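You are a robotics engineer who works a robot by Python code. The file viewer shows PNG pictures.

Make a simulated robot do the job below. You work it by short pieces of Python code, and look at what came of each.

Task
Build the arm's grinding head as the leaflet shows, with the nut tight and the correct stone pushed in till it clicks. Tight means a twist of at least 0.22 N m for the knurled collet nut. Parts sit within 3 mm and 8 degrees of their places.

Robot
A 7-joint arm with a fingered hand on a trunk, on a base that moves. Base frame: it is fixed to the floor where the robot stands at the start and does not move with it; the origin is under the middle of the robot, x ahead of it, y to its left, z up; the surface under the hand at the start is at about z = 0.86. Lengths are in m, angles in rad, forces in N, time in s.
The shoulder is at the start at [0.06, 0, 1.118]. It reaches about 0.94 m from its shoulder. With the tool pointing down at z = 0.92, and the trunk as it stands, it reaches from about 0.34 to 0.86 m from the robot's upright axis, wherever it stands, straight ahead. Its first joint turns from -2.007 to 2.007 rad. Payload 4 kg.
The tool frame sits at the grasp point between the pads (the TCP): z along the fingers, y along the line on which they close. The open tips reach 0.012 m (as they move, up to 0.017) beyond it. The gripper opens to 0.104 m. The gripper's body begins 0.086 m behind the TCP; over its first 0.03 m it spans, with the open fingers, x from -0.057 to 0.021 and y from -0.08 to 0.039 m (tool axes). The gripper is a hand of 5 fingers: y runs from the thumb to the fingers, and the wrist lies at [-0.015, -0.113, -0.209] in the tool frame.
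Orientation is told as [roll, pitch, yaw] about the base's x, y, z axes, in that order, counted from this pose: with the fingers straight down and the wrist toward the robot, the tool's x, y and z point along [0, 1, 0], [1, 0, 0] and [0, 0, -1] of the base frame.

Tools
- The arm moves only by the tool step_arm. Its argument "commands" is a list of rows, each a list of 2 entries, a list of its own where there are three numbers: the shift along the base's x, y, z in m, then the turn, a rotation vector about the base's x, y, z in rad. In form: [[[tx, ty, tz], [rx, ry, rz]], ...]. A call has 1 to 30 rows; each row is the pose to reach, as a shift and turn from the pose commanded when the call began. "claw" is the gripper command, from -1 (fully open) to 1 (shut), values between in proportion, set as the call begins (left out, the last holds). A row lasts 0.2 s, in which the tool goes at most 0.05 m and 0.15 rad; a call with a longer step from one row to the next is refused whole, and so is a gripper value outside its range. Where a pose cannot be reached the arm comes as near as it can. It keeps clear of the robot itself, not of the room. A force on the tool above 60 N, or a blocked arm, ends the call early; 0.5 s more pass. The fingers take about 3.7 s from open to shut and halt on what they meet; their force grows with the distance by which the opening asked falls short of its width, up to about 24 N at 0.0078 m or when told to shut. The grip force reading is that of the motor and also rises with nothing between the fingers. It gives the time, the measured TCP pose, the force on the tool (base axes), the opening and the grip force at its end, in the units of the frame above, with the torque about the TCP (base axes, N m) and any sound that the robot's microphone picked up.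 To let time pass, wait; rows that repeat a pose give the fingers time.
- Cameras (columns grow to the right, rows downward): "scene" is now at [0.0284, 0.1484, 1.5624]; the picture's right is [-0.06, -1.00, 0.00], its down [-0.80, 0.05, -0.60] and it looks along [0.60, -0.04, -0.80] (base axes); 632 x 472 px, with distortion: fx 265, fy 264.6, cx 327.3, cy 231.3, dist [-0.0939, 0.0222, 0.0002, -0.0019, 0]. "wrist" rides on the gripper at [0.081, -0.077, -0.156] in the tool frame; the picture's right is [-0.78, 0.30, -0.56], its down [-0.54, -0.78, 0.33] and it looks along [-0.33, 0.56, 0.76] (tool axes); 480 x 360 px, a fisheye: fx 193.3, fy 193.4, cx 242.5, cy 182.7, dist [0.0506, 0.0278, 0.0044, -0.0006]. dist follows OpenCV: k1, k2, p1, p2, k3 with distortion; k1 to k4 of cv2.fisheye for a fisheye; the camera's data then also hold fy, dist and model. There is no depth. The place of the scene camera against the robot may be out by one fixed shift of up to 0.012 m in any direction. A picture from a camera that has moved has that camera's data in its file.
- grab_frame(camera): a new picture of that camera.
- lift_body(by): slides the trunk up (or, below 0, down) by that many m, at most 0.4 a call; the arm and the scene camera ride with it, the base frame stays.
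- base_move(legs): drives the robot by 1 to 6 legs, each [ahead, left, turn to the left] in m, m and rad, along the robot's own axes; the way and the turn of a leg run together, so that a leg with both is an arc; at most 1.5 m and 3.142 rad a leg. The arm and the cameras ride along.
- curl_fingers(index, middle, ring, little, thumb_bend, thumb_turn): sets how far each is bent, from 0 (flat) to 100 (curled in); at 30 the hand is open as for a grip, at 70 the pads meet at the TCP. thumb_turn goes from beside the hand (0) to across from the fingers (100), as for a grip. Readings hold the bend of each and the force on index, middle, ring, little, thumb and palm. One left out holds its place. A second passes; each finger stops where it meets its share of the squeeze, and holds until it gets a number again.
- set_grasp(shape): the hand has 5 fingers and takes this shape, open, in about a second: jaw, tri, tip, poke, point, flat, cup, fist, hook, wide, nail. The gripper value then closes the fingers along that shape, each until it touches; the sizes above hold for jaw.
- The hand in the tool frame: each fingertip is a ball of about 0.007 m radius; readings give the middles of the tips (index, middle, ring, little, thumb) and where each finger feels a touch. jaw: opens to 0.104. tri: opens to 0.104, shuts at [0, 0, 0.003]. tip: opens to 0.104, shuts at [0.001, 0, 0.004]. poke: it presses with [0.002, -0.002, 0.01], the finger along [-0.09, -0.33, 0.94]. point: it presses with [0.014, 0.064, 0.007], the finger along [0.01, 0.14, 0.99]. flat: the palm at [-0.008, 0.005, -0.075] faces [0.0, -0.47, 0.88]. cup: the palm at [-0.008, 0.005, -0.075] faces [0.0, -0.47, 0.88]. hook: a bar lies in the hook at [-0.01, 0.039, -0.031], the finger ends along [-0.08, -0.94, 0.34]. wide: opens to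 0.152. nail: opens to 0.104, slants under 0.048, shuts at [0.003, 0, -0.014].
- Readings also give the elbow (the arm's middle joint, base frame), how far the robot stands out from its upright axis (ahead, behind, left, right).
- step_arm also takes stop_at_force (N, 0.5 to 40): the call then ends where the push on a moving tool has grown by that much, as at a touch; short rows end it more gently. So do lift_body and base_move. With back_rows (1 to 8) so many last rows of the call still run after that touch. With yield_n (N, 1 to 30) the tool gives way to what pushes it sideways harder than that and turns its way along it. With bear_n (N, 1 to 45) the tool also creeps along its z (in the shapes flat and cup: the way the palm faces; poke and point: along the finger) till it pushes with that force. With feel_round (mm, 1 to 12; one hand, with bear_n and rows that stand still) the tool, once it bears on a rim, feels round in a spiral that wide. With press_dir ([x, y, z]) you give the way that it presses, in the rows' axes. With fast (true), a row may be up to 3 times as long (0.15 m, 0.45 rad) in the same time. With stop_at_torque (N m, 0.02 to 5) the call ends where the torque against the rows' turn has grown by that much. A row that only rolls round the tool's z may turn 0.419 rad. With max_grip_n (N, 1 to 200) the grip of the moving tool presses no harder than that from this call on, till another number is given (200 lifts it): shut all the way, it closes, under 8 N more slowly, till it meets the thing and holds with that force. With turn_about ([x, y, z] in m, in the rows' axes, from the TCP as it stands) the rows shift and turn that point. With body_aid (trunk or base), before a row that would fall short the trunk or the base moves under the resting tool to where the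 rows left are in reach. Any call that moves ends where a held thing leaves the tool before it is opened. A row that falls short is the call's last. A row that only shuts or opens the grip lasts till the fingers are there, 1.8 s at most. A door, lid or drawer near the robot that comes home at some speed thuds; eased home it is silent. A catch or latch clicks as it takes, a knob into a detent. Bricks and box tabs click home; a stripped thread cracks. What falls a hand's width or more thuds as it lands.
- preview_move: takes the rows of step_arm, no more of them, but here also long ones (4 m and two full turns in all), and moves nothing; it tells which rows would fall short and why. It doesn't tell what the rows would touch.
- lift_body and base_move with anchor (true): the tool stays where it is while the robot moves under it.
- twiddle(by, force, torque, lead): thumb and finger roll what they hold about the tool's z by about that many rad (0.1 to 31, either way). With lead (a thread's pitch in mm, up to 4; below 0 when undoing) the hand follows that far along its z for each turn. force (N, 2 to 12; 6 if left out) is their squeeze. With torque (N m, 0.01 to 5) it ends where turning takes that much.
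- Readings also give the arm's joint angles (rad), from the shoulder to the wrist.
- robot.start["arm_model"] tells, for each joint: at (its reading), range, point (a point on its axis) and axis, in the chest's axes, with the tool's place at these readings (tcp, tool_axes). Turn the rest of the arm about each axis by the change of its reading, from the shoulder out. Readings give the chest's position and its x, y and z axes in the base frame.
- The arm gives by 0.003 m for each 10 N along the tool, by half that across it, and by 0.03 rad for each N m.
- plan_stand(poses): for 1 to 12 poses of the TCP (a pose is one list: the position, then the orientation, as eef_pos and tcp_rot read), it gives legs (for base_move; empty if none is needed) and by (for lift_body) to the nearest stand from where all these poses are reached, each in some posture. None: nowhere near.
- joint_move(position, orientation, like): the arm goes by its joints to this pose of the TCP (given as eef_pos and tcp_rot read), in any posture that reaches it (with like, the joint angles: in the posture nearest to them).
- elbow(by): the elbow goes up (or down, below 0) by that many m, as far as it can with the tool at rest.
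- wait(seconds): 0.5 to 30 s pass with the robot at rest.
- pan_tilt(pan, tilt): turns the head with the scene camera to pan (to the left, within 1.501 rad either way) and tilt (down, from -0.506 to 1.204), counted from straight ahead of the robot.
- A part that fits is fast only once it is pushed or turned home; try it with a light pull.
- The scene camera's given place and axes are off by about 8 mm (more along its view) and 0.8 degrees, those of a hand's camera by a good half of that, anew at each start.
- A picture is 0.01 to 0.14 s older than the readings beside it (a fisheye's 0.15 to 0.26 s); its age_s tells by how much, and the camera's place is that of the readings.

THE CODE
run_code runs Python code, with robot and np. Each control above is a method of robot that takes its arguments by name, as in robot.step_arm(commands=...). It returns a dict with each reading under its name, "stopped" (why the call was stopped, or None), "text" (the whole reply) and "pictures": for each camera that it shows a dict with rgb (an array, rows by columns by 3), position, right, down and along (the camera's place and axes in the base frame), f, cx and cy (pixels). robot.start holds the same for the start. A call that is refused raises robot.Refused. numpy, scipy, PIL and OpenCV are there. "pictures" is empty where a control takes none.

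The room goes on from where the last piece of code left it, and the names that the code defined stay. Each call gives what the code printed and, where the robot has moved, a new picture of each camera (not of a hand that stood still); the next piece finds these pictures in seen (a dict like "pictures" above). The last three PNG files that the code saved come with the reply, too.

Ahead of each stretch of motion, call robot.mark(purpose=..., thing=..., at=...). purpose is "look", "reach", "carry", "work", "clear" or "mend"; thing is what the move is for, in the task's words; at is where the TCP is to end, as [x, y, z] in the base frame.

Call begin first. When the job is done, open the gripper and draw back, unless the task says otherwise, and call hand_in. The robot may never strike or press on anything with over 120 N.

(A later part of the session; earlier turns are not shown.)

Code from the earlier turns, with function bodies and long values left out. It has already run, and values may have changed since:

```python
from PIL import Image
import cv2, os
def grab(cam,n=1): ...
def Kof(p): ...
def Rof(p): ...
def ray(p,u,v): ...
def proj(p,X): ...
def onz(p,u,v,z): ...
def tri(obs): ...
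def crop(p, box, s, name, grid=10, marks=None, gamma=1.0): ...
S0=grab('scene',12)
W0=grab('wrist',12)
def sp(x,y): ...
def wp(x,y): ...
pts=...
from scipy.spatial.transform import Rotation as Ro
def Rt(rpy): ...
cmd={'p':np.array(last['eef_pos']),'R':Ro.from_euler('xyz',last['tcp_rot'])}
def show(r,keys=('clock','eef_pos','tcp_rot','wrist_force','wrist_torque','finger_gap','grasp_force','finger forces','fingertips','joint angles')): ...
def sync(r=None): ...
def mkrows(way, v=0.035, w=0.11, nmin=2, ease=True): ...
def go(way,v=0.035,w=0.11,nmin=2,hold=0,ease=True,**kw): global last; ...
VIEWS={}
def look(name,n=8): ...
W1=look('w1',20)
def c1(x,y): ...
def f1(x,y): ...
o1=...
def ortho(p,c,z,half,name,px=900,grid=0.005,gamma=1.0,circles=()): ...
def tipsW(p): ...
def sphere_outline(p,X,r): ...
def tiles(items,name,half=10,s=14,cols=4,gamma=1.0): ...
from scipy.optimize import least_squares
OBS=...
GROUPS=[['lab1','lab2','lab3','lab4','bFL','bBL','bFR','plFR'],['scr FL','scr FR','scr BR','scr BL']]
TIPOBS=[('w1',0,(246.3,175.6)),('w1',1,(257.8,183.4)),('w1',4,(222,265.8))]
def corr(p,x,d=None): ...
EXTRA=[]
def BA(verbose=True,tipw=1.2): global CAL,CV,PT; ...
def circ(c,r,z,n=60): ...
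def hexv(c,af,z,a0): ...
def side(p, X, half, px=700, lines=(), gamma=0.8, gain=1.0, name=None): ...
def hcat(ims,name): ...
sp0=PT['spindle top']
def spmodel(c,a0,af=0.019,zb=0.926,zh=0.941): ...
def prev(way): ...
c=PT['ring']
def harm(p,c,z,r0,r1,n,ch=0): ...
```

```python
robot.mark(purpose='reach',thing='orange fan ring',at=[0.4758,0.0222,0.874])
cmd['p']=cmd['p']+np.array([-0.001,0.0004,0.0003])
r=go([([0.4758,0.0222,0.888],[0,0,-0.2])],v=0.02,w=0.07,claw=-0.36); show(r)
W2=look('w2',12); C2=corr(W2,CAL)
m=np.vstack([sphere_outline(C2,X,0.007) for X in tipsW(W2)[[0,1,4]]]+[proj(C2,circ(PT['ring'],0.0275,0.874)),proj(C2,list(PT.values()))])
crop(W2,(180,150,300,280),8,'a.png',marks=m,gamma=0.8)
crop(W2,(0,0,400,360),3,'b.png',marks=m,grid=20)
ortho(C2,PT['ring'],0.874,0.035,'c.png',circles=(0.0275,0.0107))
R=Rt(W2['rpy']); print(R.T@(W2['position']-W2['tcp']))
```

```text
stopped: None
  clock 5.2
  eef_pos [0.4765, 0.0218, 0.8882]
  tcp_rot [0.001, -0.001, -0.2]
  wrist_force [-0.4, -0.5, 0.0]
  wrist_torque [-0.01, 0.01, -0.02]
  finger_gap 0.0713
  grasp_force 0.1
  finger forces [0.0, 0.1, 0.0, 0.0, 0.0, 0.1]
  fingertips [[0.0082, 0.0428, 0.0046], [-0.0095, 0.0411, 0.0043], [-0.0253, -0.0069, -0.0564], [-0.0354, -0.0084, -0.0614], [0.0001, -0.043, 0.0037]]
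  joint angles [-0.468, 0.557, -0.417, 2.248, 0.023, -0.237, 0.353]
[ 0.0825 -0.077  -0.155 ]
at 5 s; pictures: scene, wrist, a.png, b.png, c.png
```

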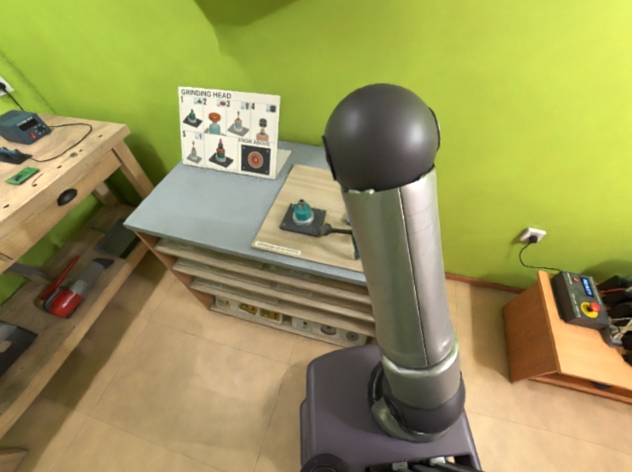

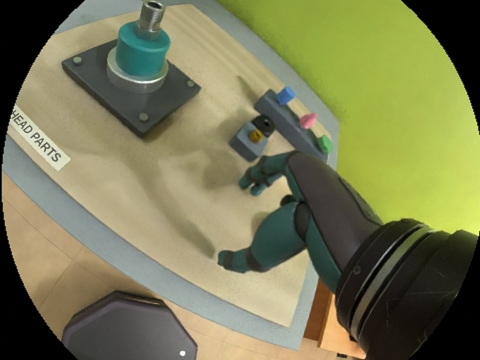

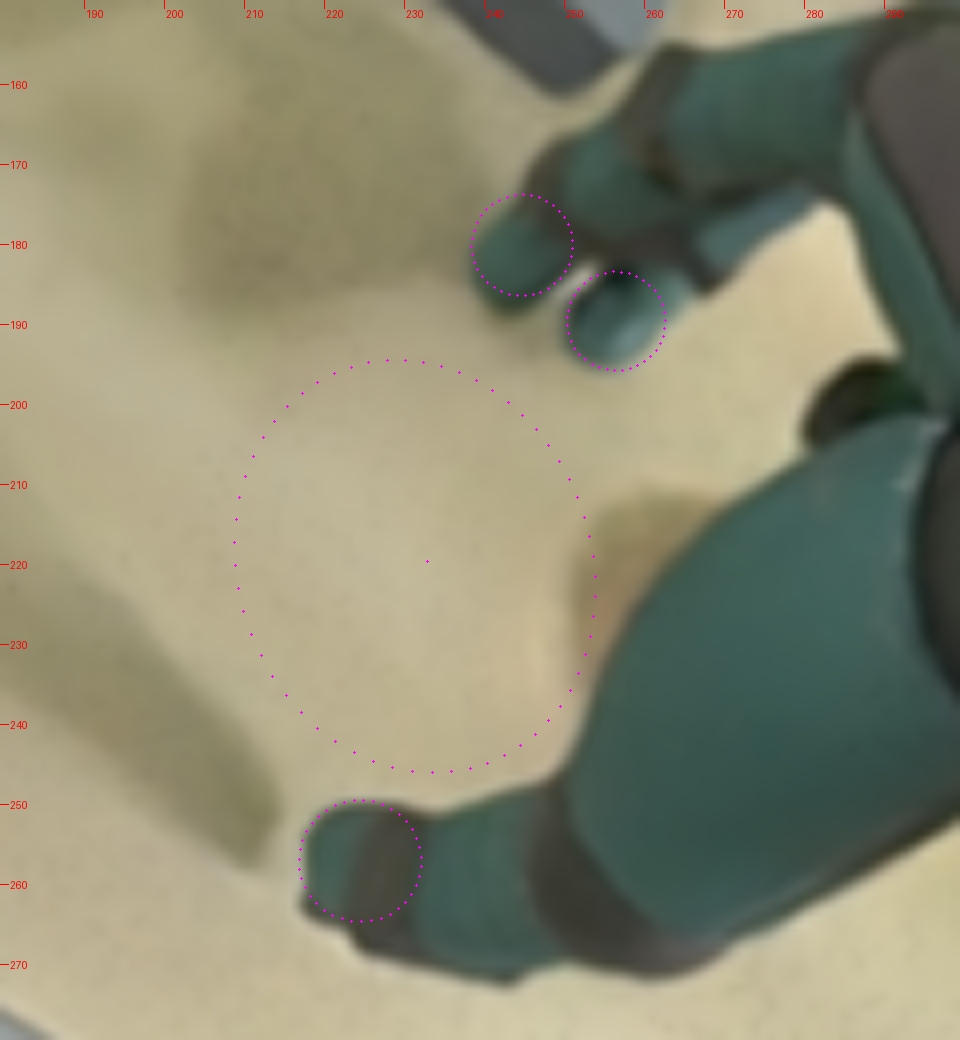

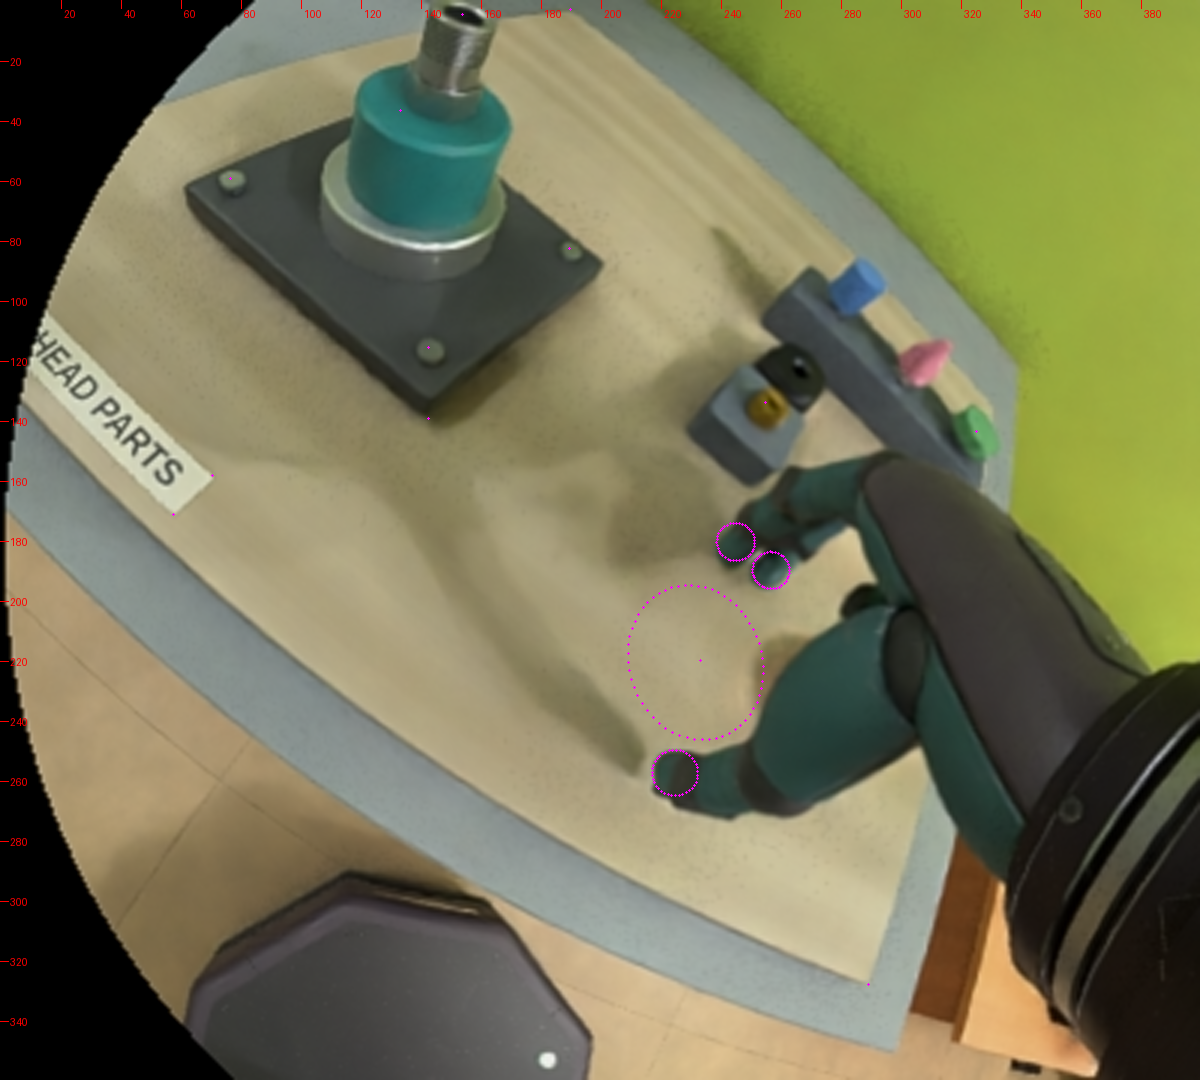

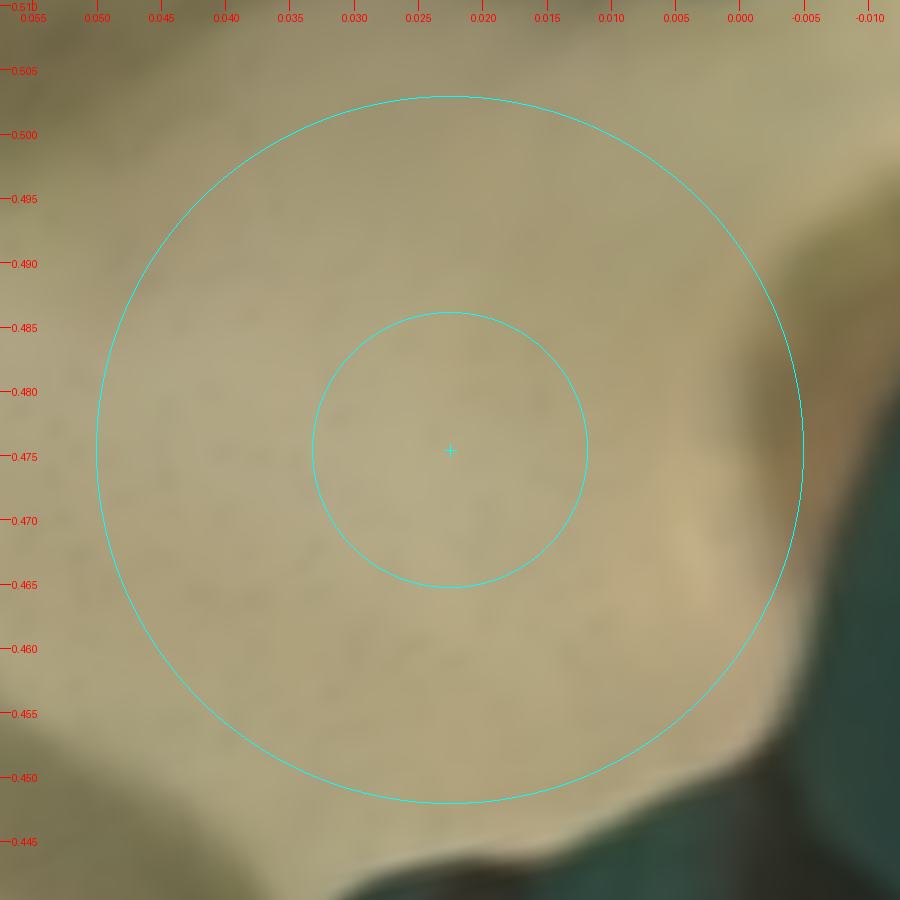

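```python
print(r['text'])
S2=grab('scene',8)
crop(S2,(250,150,480,330),5,'a.png',grid=20)
crop(r['pictures']['wrist'],(160,130,400,360),5,'b.png',grid=20,gamma=0.8)
crop(W2,(230,170,350,300),8,'c.png',gamma=0.7)
```

```text
clock: 5.2
eef_pos: [0.4765, 0.0218, 0.8882]
tcp_rot: [0.001, -0.001, -0.2]
wrist_force: [-0.4, -0.5, 0.0]
wrist_torque: [-0.01, 0.01, -0.02]
finger_gap: 0.0713
grasp_force: 0.1
shape: tri
bend: [42.0, 43.0, 95.0, 96.0, 43.0, 99.0]
finger forces: [0.0, 0.1, 0.0, 0.0, 0.0, 0.1]
fingertips: [[0.0082, 0.0428, 0.0046], [-0.0095, 0.0411, 0.0043], [-0.0253, -0.0069, -0.0564], [-0.0354, -0.0084, -0.0614], [0.0001, -0.043, 0.0037]]
joint angles: [-0.468, 0.557, -0.417, 2.248, 0.023, -0.237, 0.353]
elbow: [0.2238, 0.0838, 1.4155]
joints allow a turn about the tool's z of: [3.491, -0.698]
trunk travel left (down, up): [-0.698, 0.292]
robot x, y, heading: [0.0015, 0.0013, -0.0]
stands out: [0.546, 0.276, 0.276, 0.276]
chest position: [0.0019, 0.0015, 1.1188]
chest axes: [[1.0, 0.0, -0.0012], [0.0, 1.0, -0.0009], [0.0012, 0.0009, 1.0]]
head pan, tilt: [-0.063, 0.927]
Traceback (most recent call last):
  File "code13", line 5, in <module>
    crop(r['pictures']['wrist'],(160,130,400,360),5,'b.png',grid=20,gamma=0.8)
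         ~~~~~~~~~~~~~^^^^^^^^^
KeyError: 'wrist'
at 5 s; pictures: a.png
```

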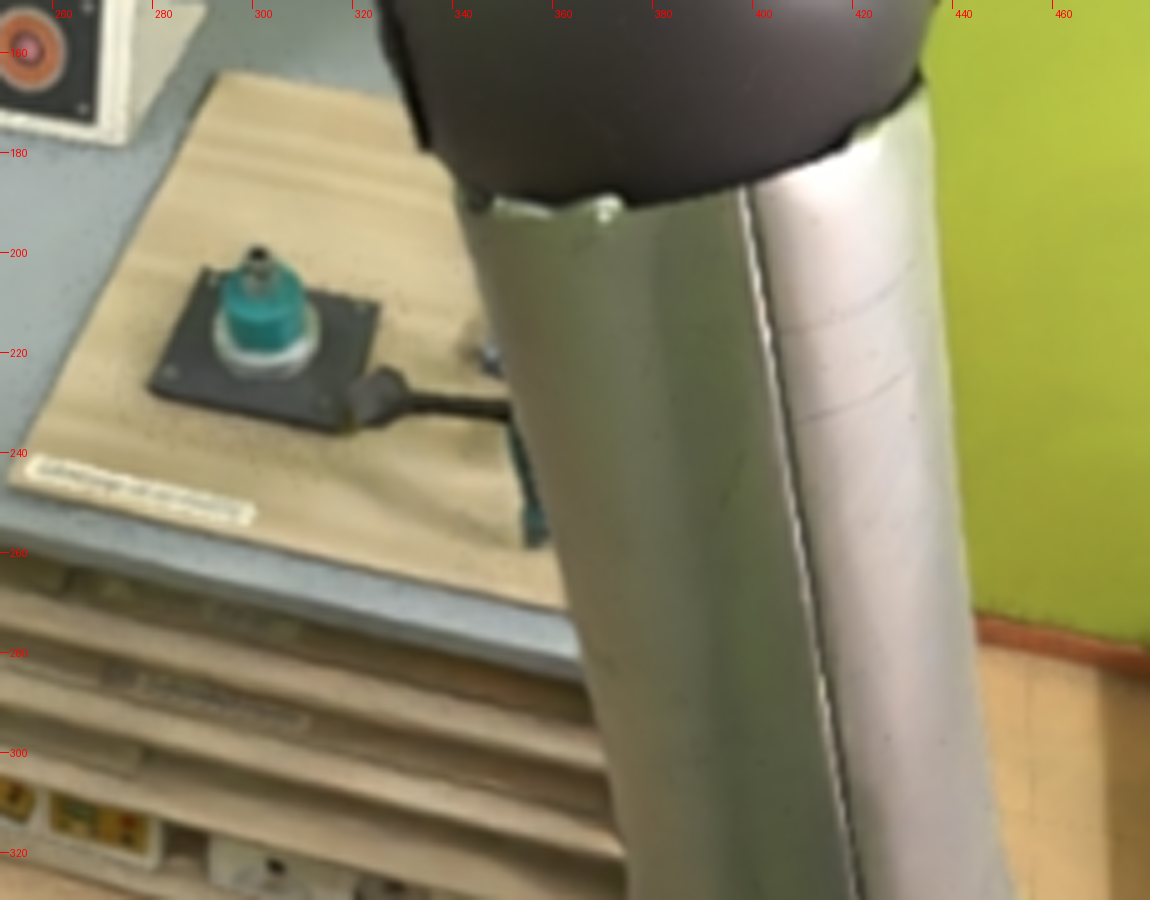

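```python
robot.mark(purpose='mend',thing='orange fan ring',at=[0.472,-0.04,0.925])
r=go([([0.4755,0.018,0.912],[0,0,-0.2]),([0.472,-0.04,0.925],[0,0,-0.2])],v=0.025,w=0.07); show(r)
W3=look('w3',12); C3=corr(W3,CAL)
crop(W3,(0,0,400,360),3,'a.png',marks=proj(C3,list(PT.values())),grid=20)
def ftiles(v,name,keys=None):
    C=corr(VIEWS[v],CAL); it=[]
    for k in (keys or PT):
        u=np.round(proj(C,PT[k])[0],1)
        if 2<u[0]<478 and 1<u[1]<358 and np.hypot(u[0]-242,u[1]-182)<236: it.append((k,VIEWS[v],*u))
    tiles(it,name,gamma=0.8); PRED[v]={k:(u,w) for k,_,u,w in it}
PRED={}
ftiles('w2','b.png'); ftiles('w3','c.png')
```

```text
stopped: None
  clock 7.0
  eef_pos [0.4733, -0.0425, 0.9251]
  tcp_rot [0.001, -0.001, -0.198]
  wrist_force [-0.2, -0.4, -0.2]
  wrist_torque [0.03, 0.01, 0.02]
  finger_gap 0.0711
  grasp_force 0.0
  finger forces [0.0, 0.0, 0.0, 0.0, 0.0, 0.0]
  fingertips [[0.0082, 0.0428, 0.0046], [-0.0095, 0.0411, 0.0043], [-0.0253, -0.0069, -0.0564], [-0.0354, -0.0084, -0.0614], [0.0001, -0.043, 0.0037]]
  joint angles [-0.108, 0.398, -0.248, 2.255, -0.215, -0.15, 0.332]
at 7 s; pictures: scene, wrist, a.png, b.png, c.png
```

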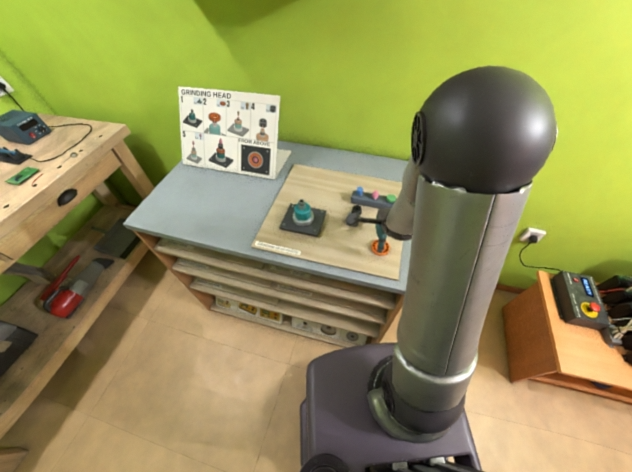

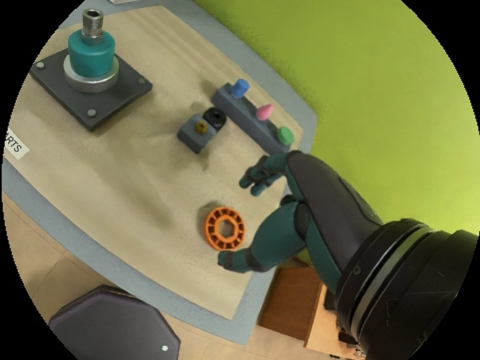

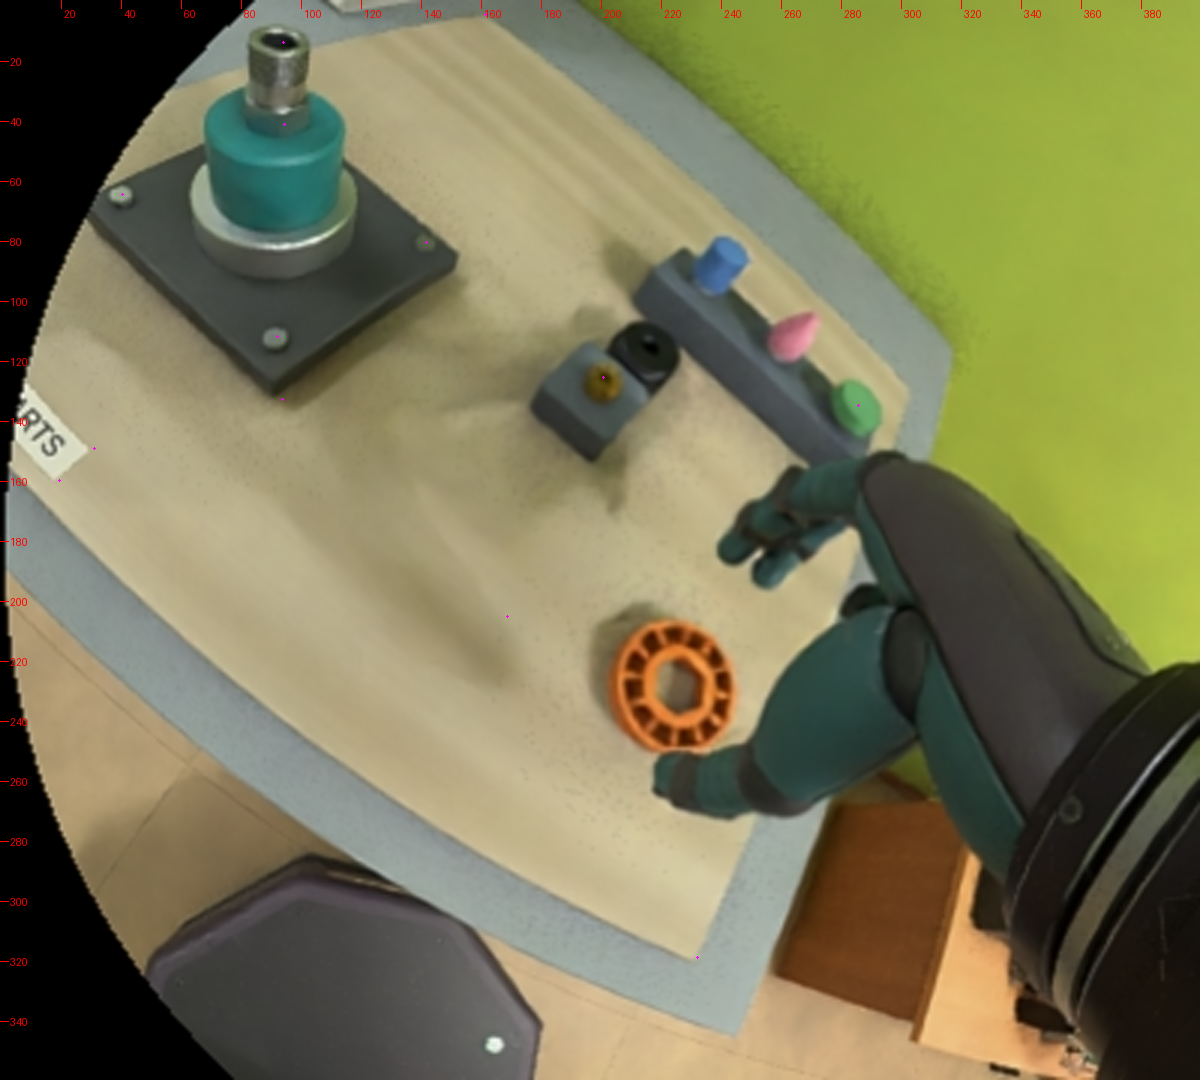

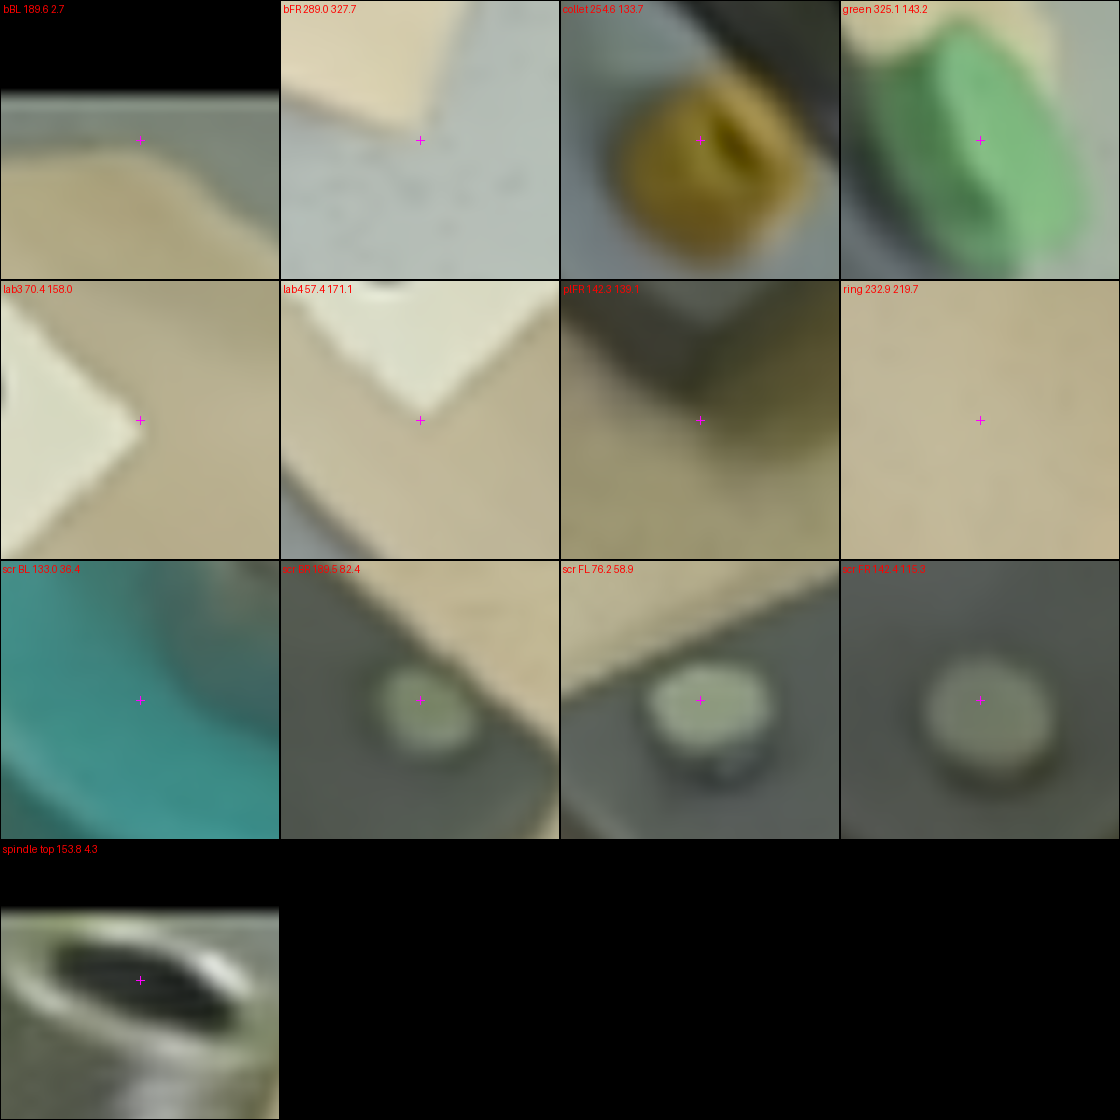

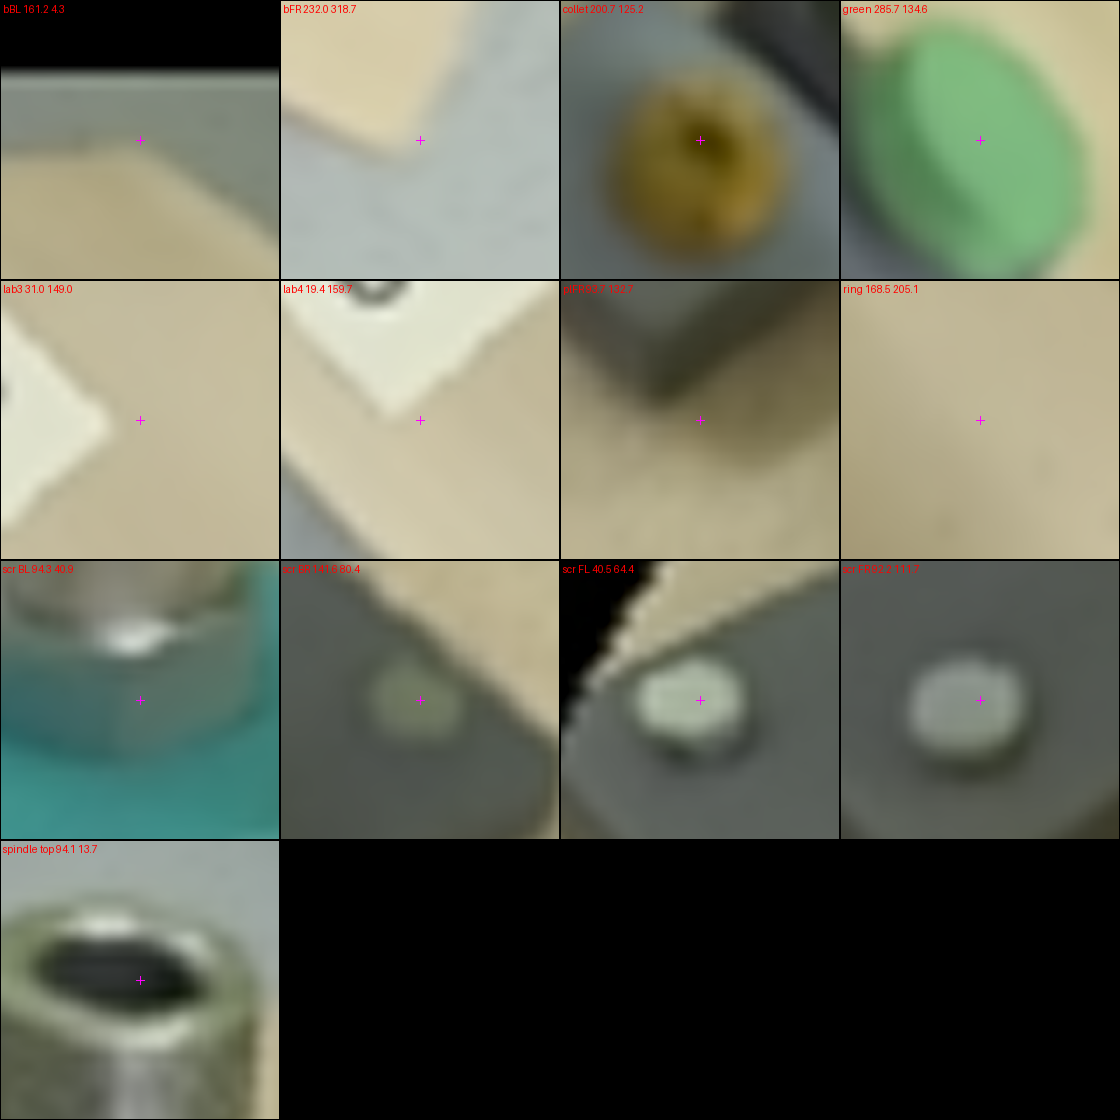

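```python
def addobs(v,d):
    OBS.setdefault(v,{})
    for k,(x,y) in d.items():
        u,w=PRED[v][k]; OBS[v][k]=(u+((x%280)-140)/14,w+((y%280)-140)/14)
addobs('w2',{'bBL':(146,148),'bFR':(422,136),'collet':(735,141),'lab3':(147,432),'lab4':(424,419),'plFR':(695,414),'scr BR':(429,708),'scr FL':(709,706),'scr FR':(989,714),'spindle top':(143,988)})
addobs('w3',{'bBL':(138,144),'bFR':(402,160),'collet':(706,142),'lab3':(115,426),'lab4':(390,422),'plFR':(660,416),'scr BR':(416,701),'scr FL':(689,698),'scr FR':(965,704),'spindle top':(120,976)})
OBS['w1'].pop('collet'); OBS['s0'].pop('collet')
TIPOBS=[('w2',0,(243.6,182.3)),('w2',1,(255.8,189.8)),('w2',4,(224.5,257.0)),('w1',0,(246.3,175.6)),('w1',1,(257.8,183.4)),('w1',4,(222,265.8))]
import inspect
VSIG=[0.0008,0.0012]
def BA(verbose=True,tipw=1.2):
    global CAL,PT,CV,DV
    vs=list(OBS); names=sorted({k for v in vs for k in OBS[v] if sum(k in OBS[u] for u in vs)>1})
    X0=[tri([(VIEWS[v],*OBS[v][k]) for v in vs if k in OBS[v]])[0] for k in names]
    nv=len(vs)
    def unpack(x): return {v:corr(VIEWS[v],x,x[12+6*i:18+6*i]) for i,v in enumerate(vs)},dict(zip(names,x[12+6*nv:].reshape(-1,3)))
    def f(x):
        C,X=unpack(x); r=[x[0:3]/0.003,x[3:6]/0.005,x[6:9]/0.008,x[9:12]/0.009]
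        for i,v in enumerate(vs):
            r+=[x[12+6*i:15+6*i]/VSIG[0],x[15+6*i:18+6*i]/VSIG[1]]
            ks=[k for k in OBS[v] if k in X]
            r.append(((proj(C[v],[X[k] for k in ks])-np.array([OBS[v][k] for k in ks]))/0.35).ravel())
        for G in GROUPS:
            z=np.array([X[k][2] for k in G if k in X]); r.append((z-z.mean())/0.0005)
        for v,i,uv in TIPOBS: r.append((proj(corr(VIEWS[v],x),tipsW(VIEWS[v])[i])[0]-uv)/tipw)
        for k,ax,val,sg in EXTRA: r.append([(X[k][ax]-val)/sg])
        return np.concatenate(r)
    s=least_squares(f,np.concatenate([np.zeros(12+6*nv),np.ravel(X0)]),loss='soft_l1',f_scale=1.5,x_scale=0.001)
    CAL=s.x[:12]; CV,PT=unpack(s.x); DV={v:s.x[12+6*i:18+6*i] for i,v in enumerate(vs)}
    sd=np.sqrt(np.diag(np.linalg.inv(s.jac.T@s.jac)))
    print('cal',CAL,'\nsd ',sd[:12],'cost',s.cost); print(DV)
    for j,k in enumerate(names):
        if verbose is True or (verbose and k in verbose): print(k,PT[k],sd[12+6*nv+3*j:15+6*nv+3*j],{v:np.round(proj(CV[v],PT[k])[0]-OBS[v][k],1).tolist() for v in vs if k in OBS[v]})
BA()
c=onz(CV['w3'],226,228,0.874); print(c)
ortho(CV['w3'],c,0.874,0.035,'a.png',circles=(0.0275,0.0107))
c=PT['spindle top']
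hcat([side(CV['w2'],[c[0],c[1],0.935],0.028),side(CV['w2'],[c[0],c[1],0.935],0.028,lines=spmodel(c,-18,0.021,c[2]-0.033,c[2]-0.022))],'b.png')
hcat([side(CV['w3'],[c[0],c[1],0.935],0.028),side(CV['w3'],[c[0],c[1],0.935],0.028,lines=spmodel(c,-18,0.021,c[2]-0.033,c[2]-0.022))],'c.png')
```

```text
cal [ 0.0028  0.0006 -0.0027 -0.0081 -0.0036 -0.      0.0023  0.0076  0.0071
  0.0064  0.0071  0.0004] 
sd  [0.0008 0.0009 0.002  0.0032 0.003  0.0036 0.0045 0.0043 0.0035 0.0051
 0.0054 0.0044] cost 28.997674638406988
{'w1': array([ 0.0001,  0.0004, -0.0001,  0.0008,  0.0004, -0.0004]), 'w0': array([-0.0005, -0.0003,  0.    , -0.0005,  0.0004, -0.0003]), 's0': array([-0.    , -0.    , -0.0001, -0.0001, -0.0001, -0.0001]), 'w2': array([-0.0003,  0.0006,  0.0005,  0.0003,  0.0001, -0.0002]), 'w3': array([ 0.0008, -0.0008, -0.0004, -0.0006, -0.0005,  0.001 ])}
bBL [0.9046 0.2198 0.8642] [0.0035 0.0024 0.0023] {'w1': [-0.4, 0.1], 'w0': [0.6, 0.2], 's0': [0.2, -0.1], 'w2': [-0.1, -0.1], 'w3': [-0.0, -0.2]}
bFL [0.5053 0.3513 0.8641] [0.0019 0.0018 0.0023] {'w1': [-0.1, -0.0], 'w0': [-0.2, -0.0], 's0': [0.4, -0.3]}
bFR [ 0.3606 -0.0871  0.8642] [0.0012 0.0018 0.0023] {'w1': [-0.1, 0.1], 'w0': [-0.0, -0.2], 's0': [-0.0, -0.2], 'w2': [0.0, 0.2], 'w3': [0.1, -0.2]}
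collet [0.5862 0.0195 0.8932] [0.0018 0.0015 0.0025] {'w0': [0.2, 0.1], 'w2': [-0.0, 0.1], 'w3': [-0.1, -0.2]}
green [ 0.6505 -0.12    0.9037] [0.0039 0.0032 0.0055] {'w0': [0.1, -0.0], 's0': [-0.0, 0.0]}
lab1 [0.5101 0.3408 0.8641] [0.0019 0.0018 0.0023] {'w1': [0.1, -0.3], 'w0': [-0.1, 0.6], 's0': [-0.0, 0.0]}
lab2 [0.5252 0.3356 0.8642] [0.0019 0.0017 0.0023] {'w1': [-0.0, -0.2], 'w0': [0.0, 0.0], 's0': [0.2, 0.3]}
lab3 [0.4777 0.1922 0.8643] [0.0013 0.0013 0.0023] {'w1': [0.2, 0.4], 'w0': [-0.5, -0.2], 's0': [0.3, 0.6], 'w2': [0.0, -0.3], 'w3': [-0.0, 0.0]}
lab4 [0.4621 0.1971 0.8644] [0.0013 0.0013 0.0023] {'w1': [-0.1, -0.1], 'w0': [-0.0, 0.0], 's0': [-0.2, 0.0], 'w2': [0.0, 0.1], 'w3': [0.1, -0.1]}
plFR [0.527  0.1397 0.8646] [0.0014 0.0012 0.0023] {'w1': [-0.5, -0.4], 'w0': [-0.1, -0.1], 's0': [-0.4, 0.3], 'w2': [0.1, 0.3], 'w3': [0.8, 0.0]}
ring [0.4753 0.0234 0.8751] [0.0015 0.0016 0.0036] {'w1': [0.0, -0.1], 'w0': [0.0, 0.2], 's0': [-0.1, 0.1]}
scr BL [0.6556 0.221  0.8809] [0.0021 0.0017 0.0024] {'w0': [0.0, 0.3], 's0': [-0.2, -0.4]}
scr BR [0.6225 0.1214 0.881 ] [0.0018 0.0014 0.0023] {'w1': [0.3, 0.2], 'w0': [0.2, -0.1], 's0': [-0.0, -0.3], 'w2': [-0.2, -0.1], 'w3': [-0.2, 0.1]}
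scr FL [0.5747 0.2479 0.881 ] [0.0018 0.0015 0.0023] {'w1': [0.2, 0.1], 'w0': [0.0, -0.2], 's0': [-0.2, -0.1], 'w2': [0.1, 0.0], 'w3': [-0.2, 0.1]}
scr FR [0.5421 0.1481 0.8809] [0.0014 0.0012 0.0023] {'w1': [0.0, 0.1], 'w0': [0.2, 0.0], 's0': [0.2, 0.3], 'w2': [-0.1, -0.3], 'w3': [-0.0, 0.1]}
spindle top [0.5989 0.1848 0.9613] [0.0017 0.0014 0.0021] {'w1': [-0.0, 0.0], 'w0': [-0.2, -0.0], 's0': [-0.0, -0.2], 'w2': [0.1, 0.0], 'w3': [-0.0, 0.0]}
[ 0.4728 -0.0539  0.874 ]
at 7 s; pictures: a.png, b.png, c.png
```

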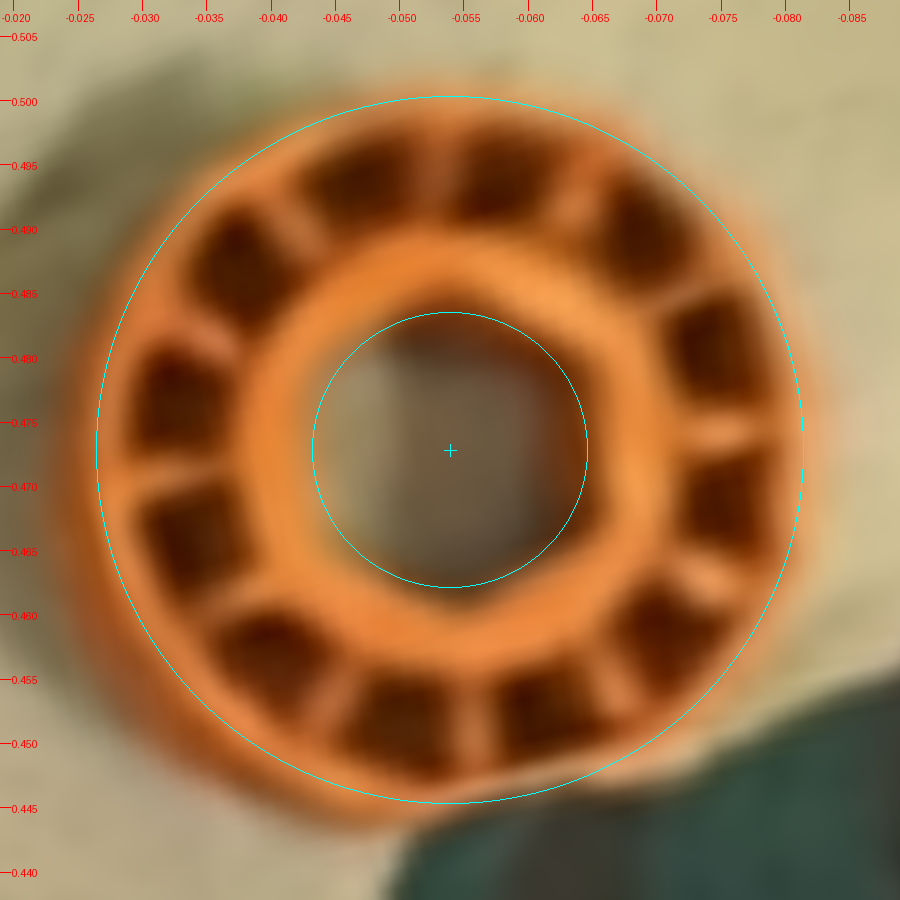

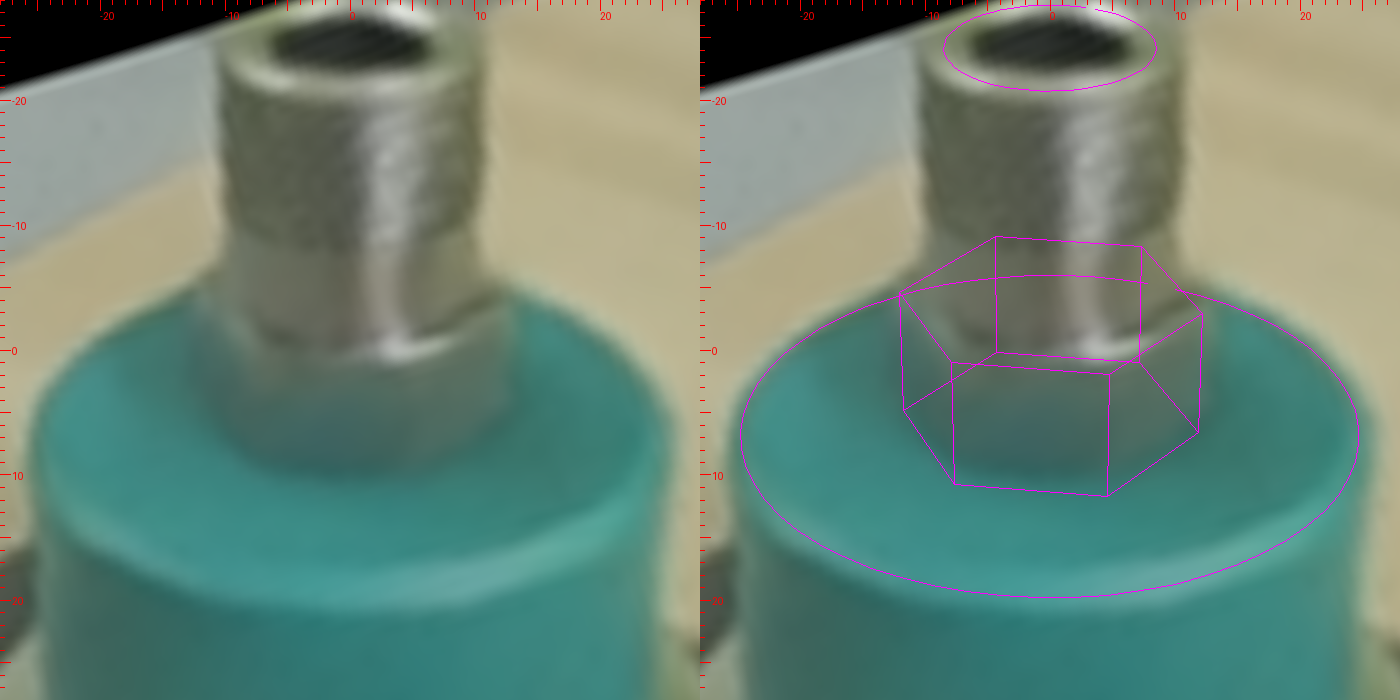

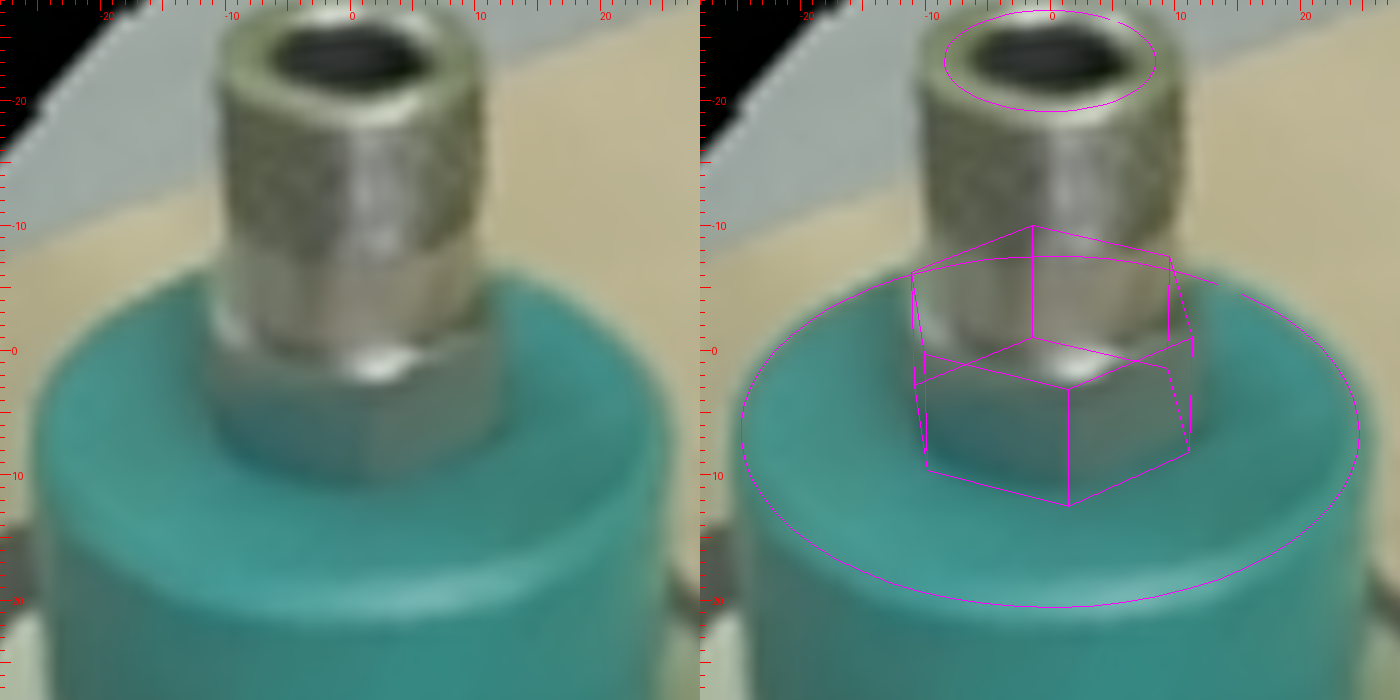

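```python
robot.mark(purpose='reach',thing='orange fan ring',at=[0.4724,-0.0532,0.876])
r=go([([0.4718,-0.0522,0.889],[0,0,-0.2])],v=0.02); show(r)
W4=look('w4',12); C4=corr(W4,CAL)
ortho(C4,[0.4724,-0.0535],0.875,0.05,'a.png',circles=(0.0275,0.0107))
m=np.vstack([sphere_outline(C4,X,0.007) for X in tipsW(W4)[[0,1,4]]])
crop(W4,(180,150,300,280),8,'b.png',marks=m,gamma=0.8)
print(tipsW(W4)[[0,1,4]])
```

```text
stopped: None
  clock 8.4
  eef_pos [0.4707, -0.0551, 0.8896]
  tcp_rot [0.001, -0.001, -0.198]
  wrist_force [-0.1, -0.2, 0.0]
  wrist_torque [-0.05, -0.01, 0.01]
  finger_gap 0.0711
  grasp_force 0.0
  finger forces [0.0, 0.1, 0.1, 0.1, 0.0, 0.1]
  fingertips [[0.0082, 0.0428, 0.0046], [-0.0095, 0.0411, 0.0043], [-0.0253, -0.0069, -0.0564], [-0.0354, -0.0084, -0.0614], [0.0001, -0.043, 0.0037]]
  joint angles [-0.045, 0.52, -0.227, 2.255, -0.234, -0.281, 0.332]
[[ 0.5143 -0.0555  0.8851]
 [ 0.5091 -0.0725  0.8853]
 [ 0.4286 -0.0465  0.8859]]
at 8 s; pictures: scene, wrist, a.png, b.png
```

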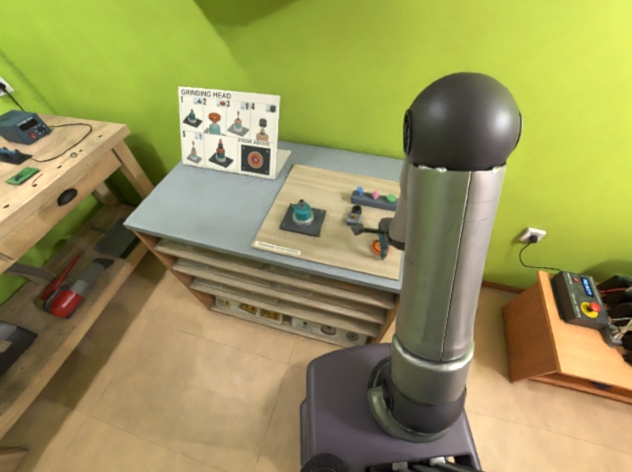

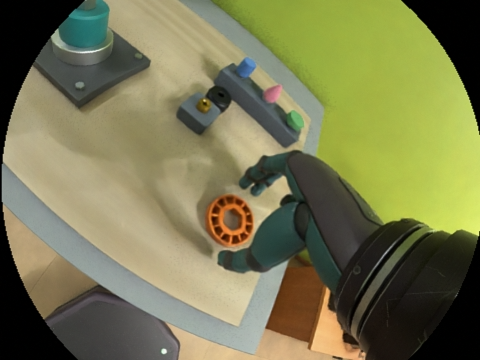

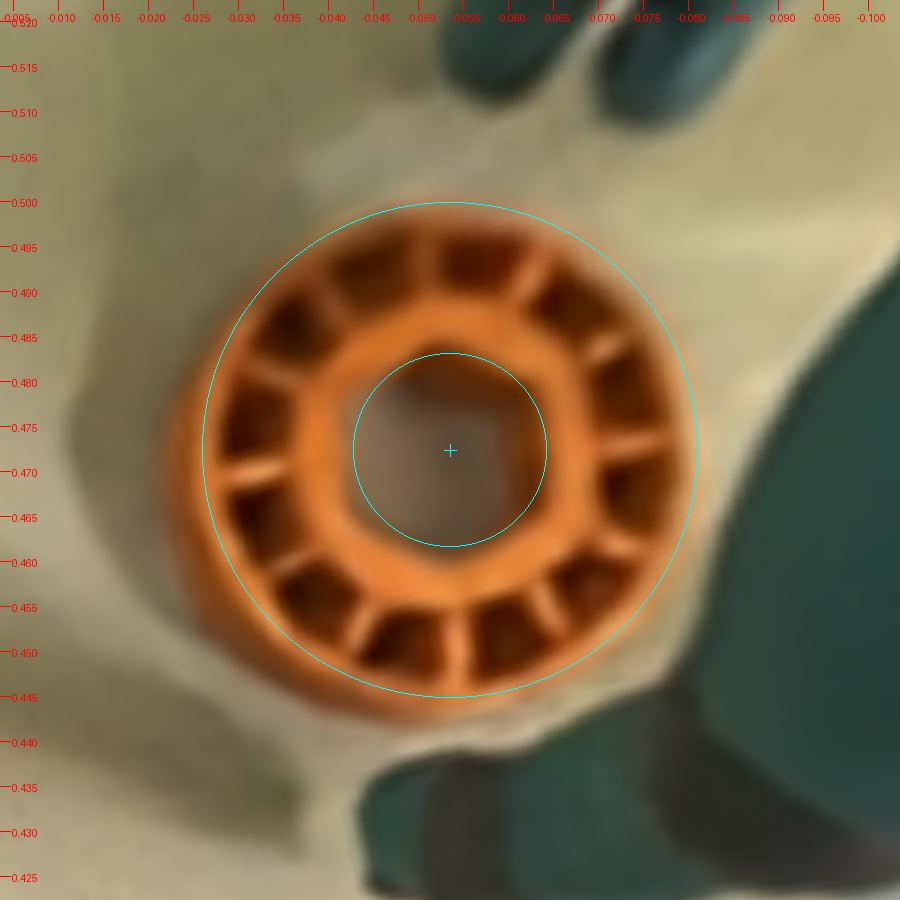

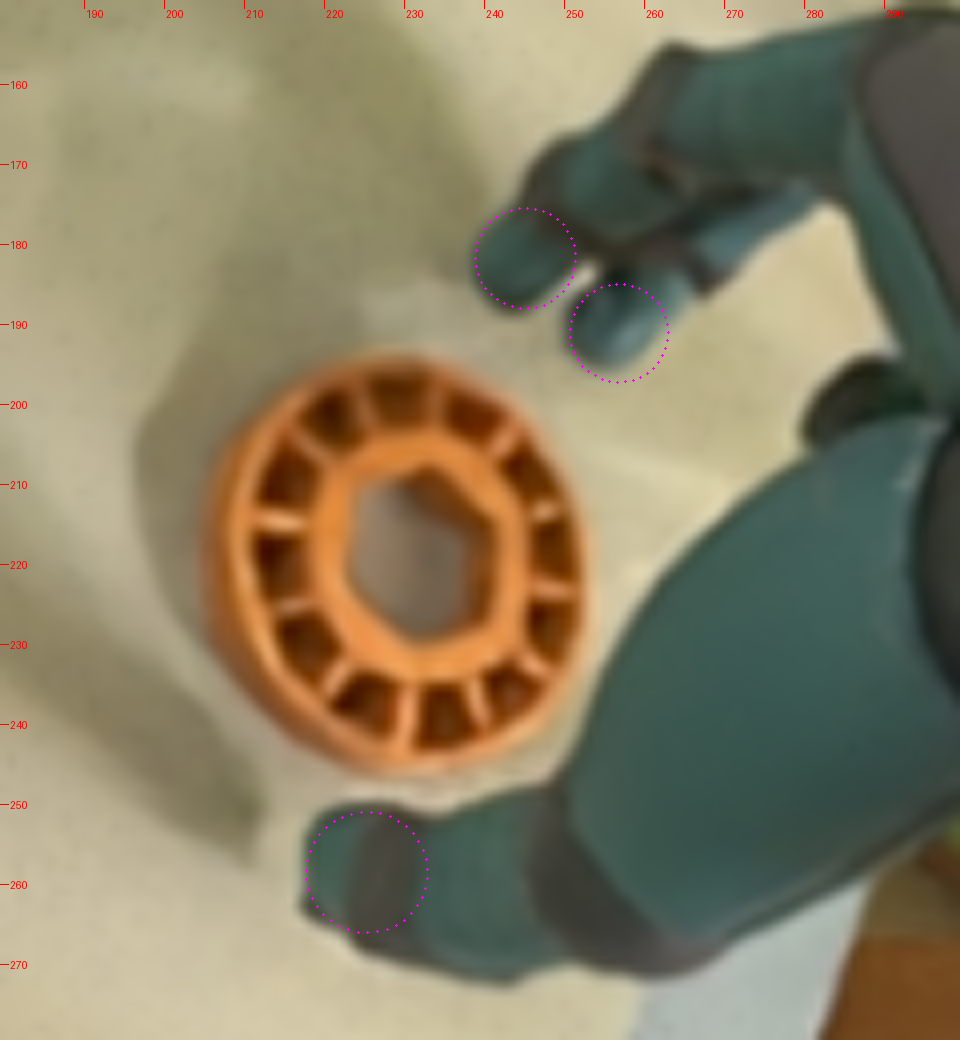

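```python
cmd['p']=np.array([0.4713,-0.0544,0.8893])
r=go([([0.4720,-0.0527,0.882],[0,0,-0.2]),([0.4720,-0.0527,0.871],[0,0,-0.2])],v=0.002,ease=False,stop_at_force=2.0); print(r['text'])
```

```text
clock: 10.2
eef_pos: [0.4728, -0.0529, 0.8817]
tcp_rot: [-0.001, -0.003, -0.2]
wrist_force: [-1.0, -0.9, 0.1]
wrist_torque: [-0.01, -0.02, 0.0]
finger_gap: 0.0711
grasp_force: 0.2
shape: tri
bend: [42.0, 43.0, 95.0, 96.0, 43.0, 99.0]
finger forces: [0.0, 0.8, 0.1, 0.1, 0.0, 0.0]
fingertips: [[0.0082, 0.0428, 0.0046], [-0.0095, 0.0411, 0.0043], [-0.0253, -0.0069, -0.0564], [-0.0354, -0.0084, -0.0614], [-0.0008, -0.0438, 0.0024]]
touch: [-, [-0.0136, 0.0425, 0.0119], -, -, -]
joint angles: [-0.065, 0.548, -0.237, 2.25, -0.213, -0.3, 0.326]
elbow: [0.2408, 0.0116, 1.419]
joints allow a turn about the tool's z of: [3.665, -0.524]
trunk travel left (down, up): [-0.698, 0.292]
robot x, y, heading: [0.0015, 0.0013, -0.0]
stands out: [0.543, 0.276, 0.276, 0.276]
chest position: [0.0018, 0.0011, 1.1188]
chest axes: [[1.0, 0.0, -0.0012], [0.0, 1.0, -0.0005], [0.0012, 0.0005, 1.0]]
head pan, tilt: [-0.063, 0.927]
stopped in row 7: the force on the tool changed by as much as was asked; the commanded pose now lies on the row's line, as far along as the tool got
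at 10 s; pictures: scene, wrist
```

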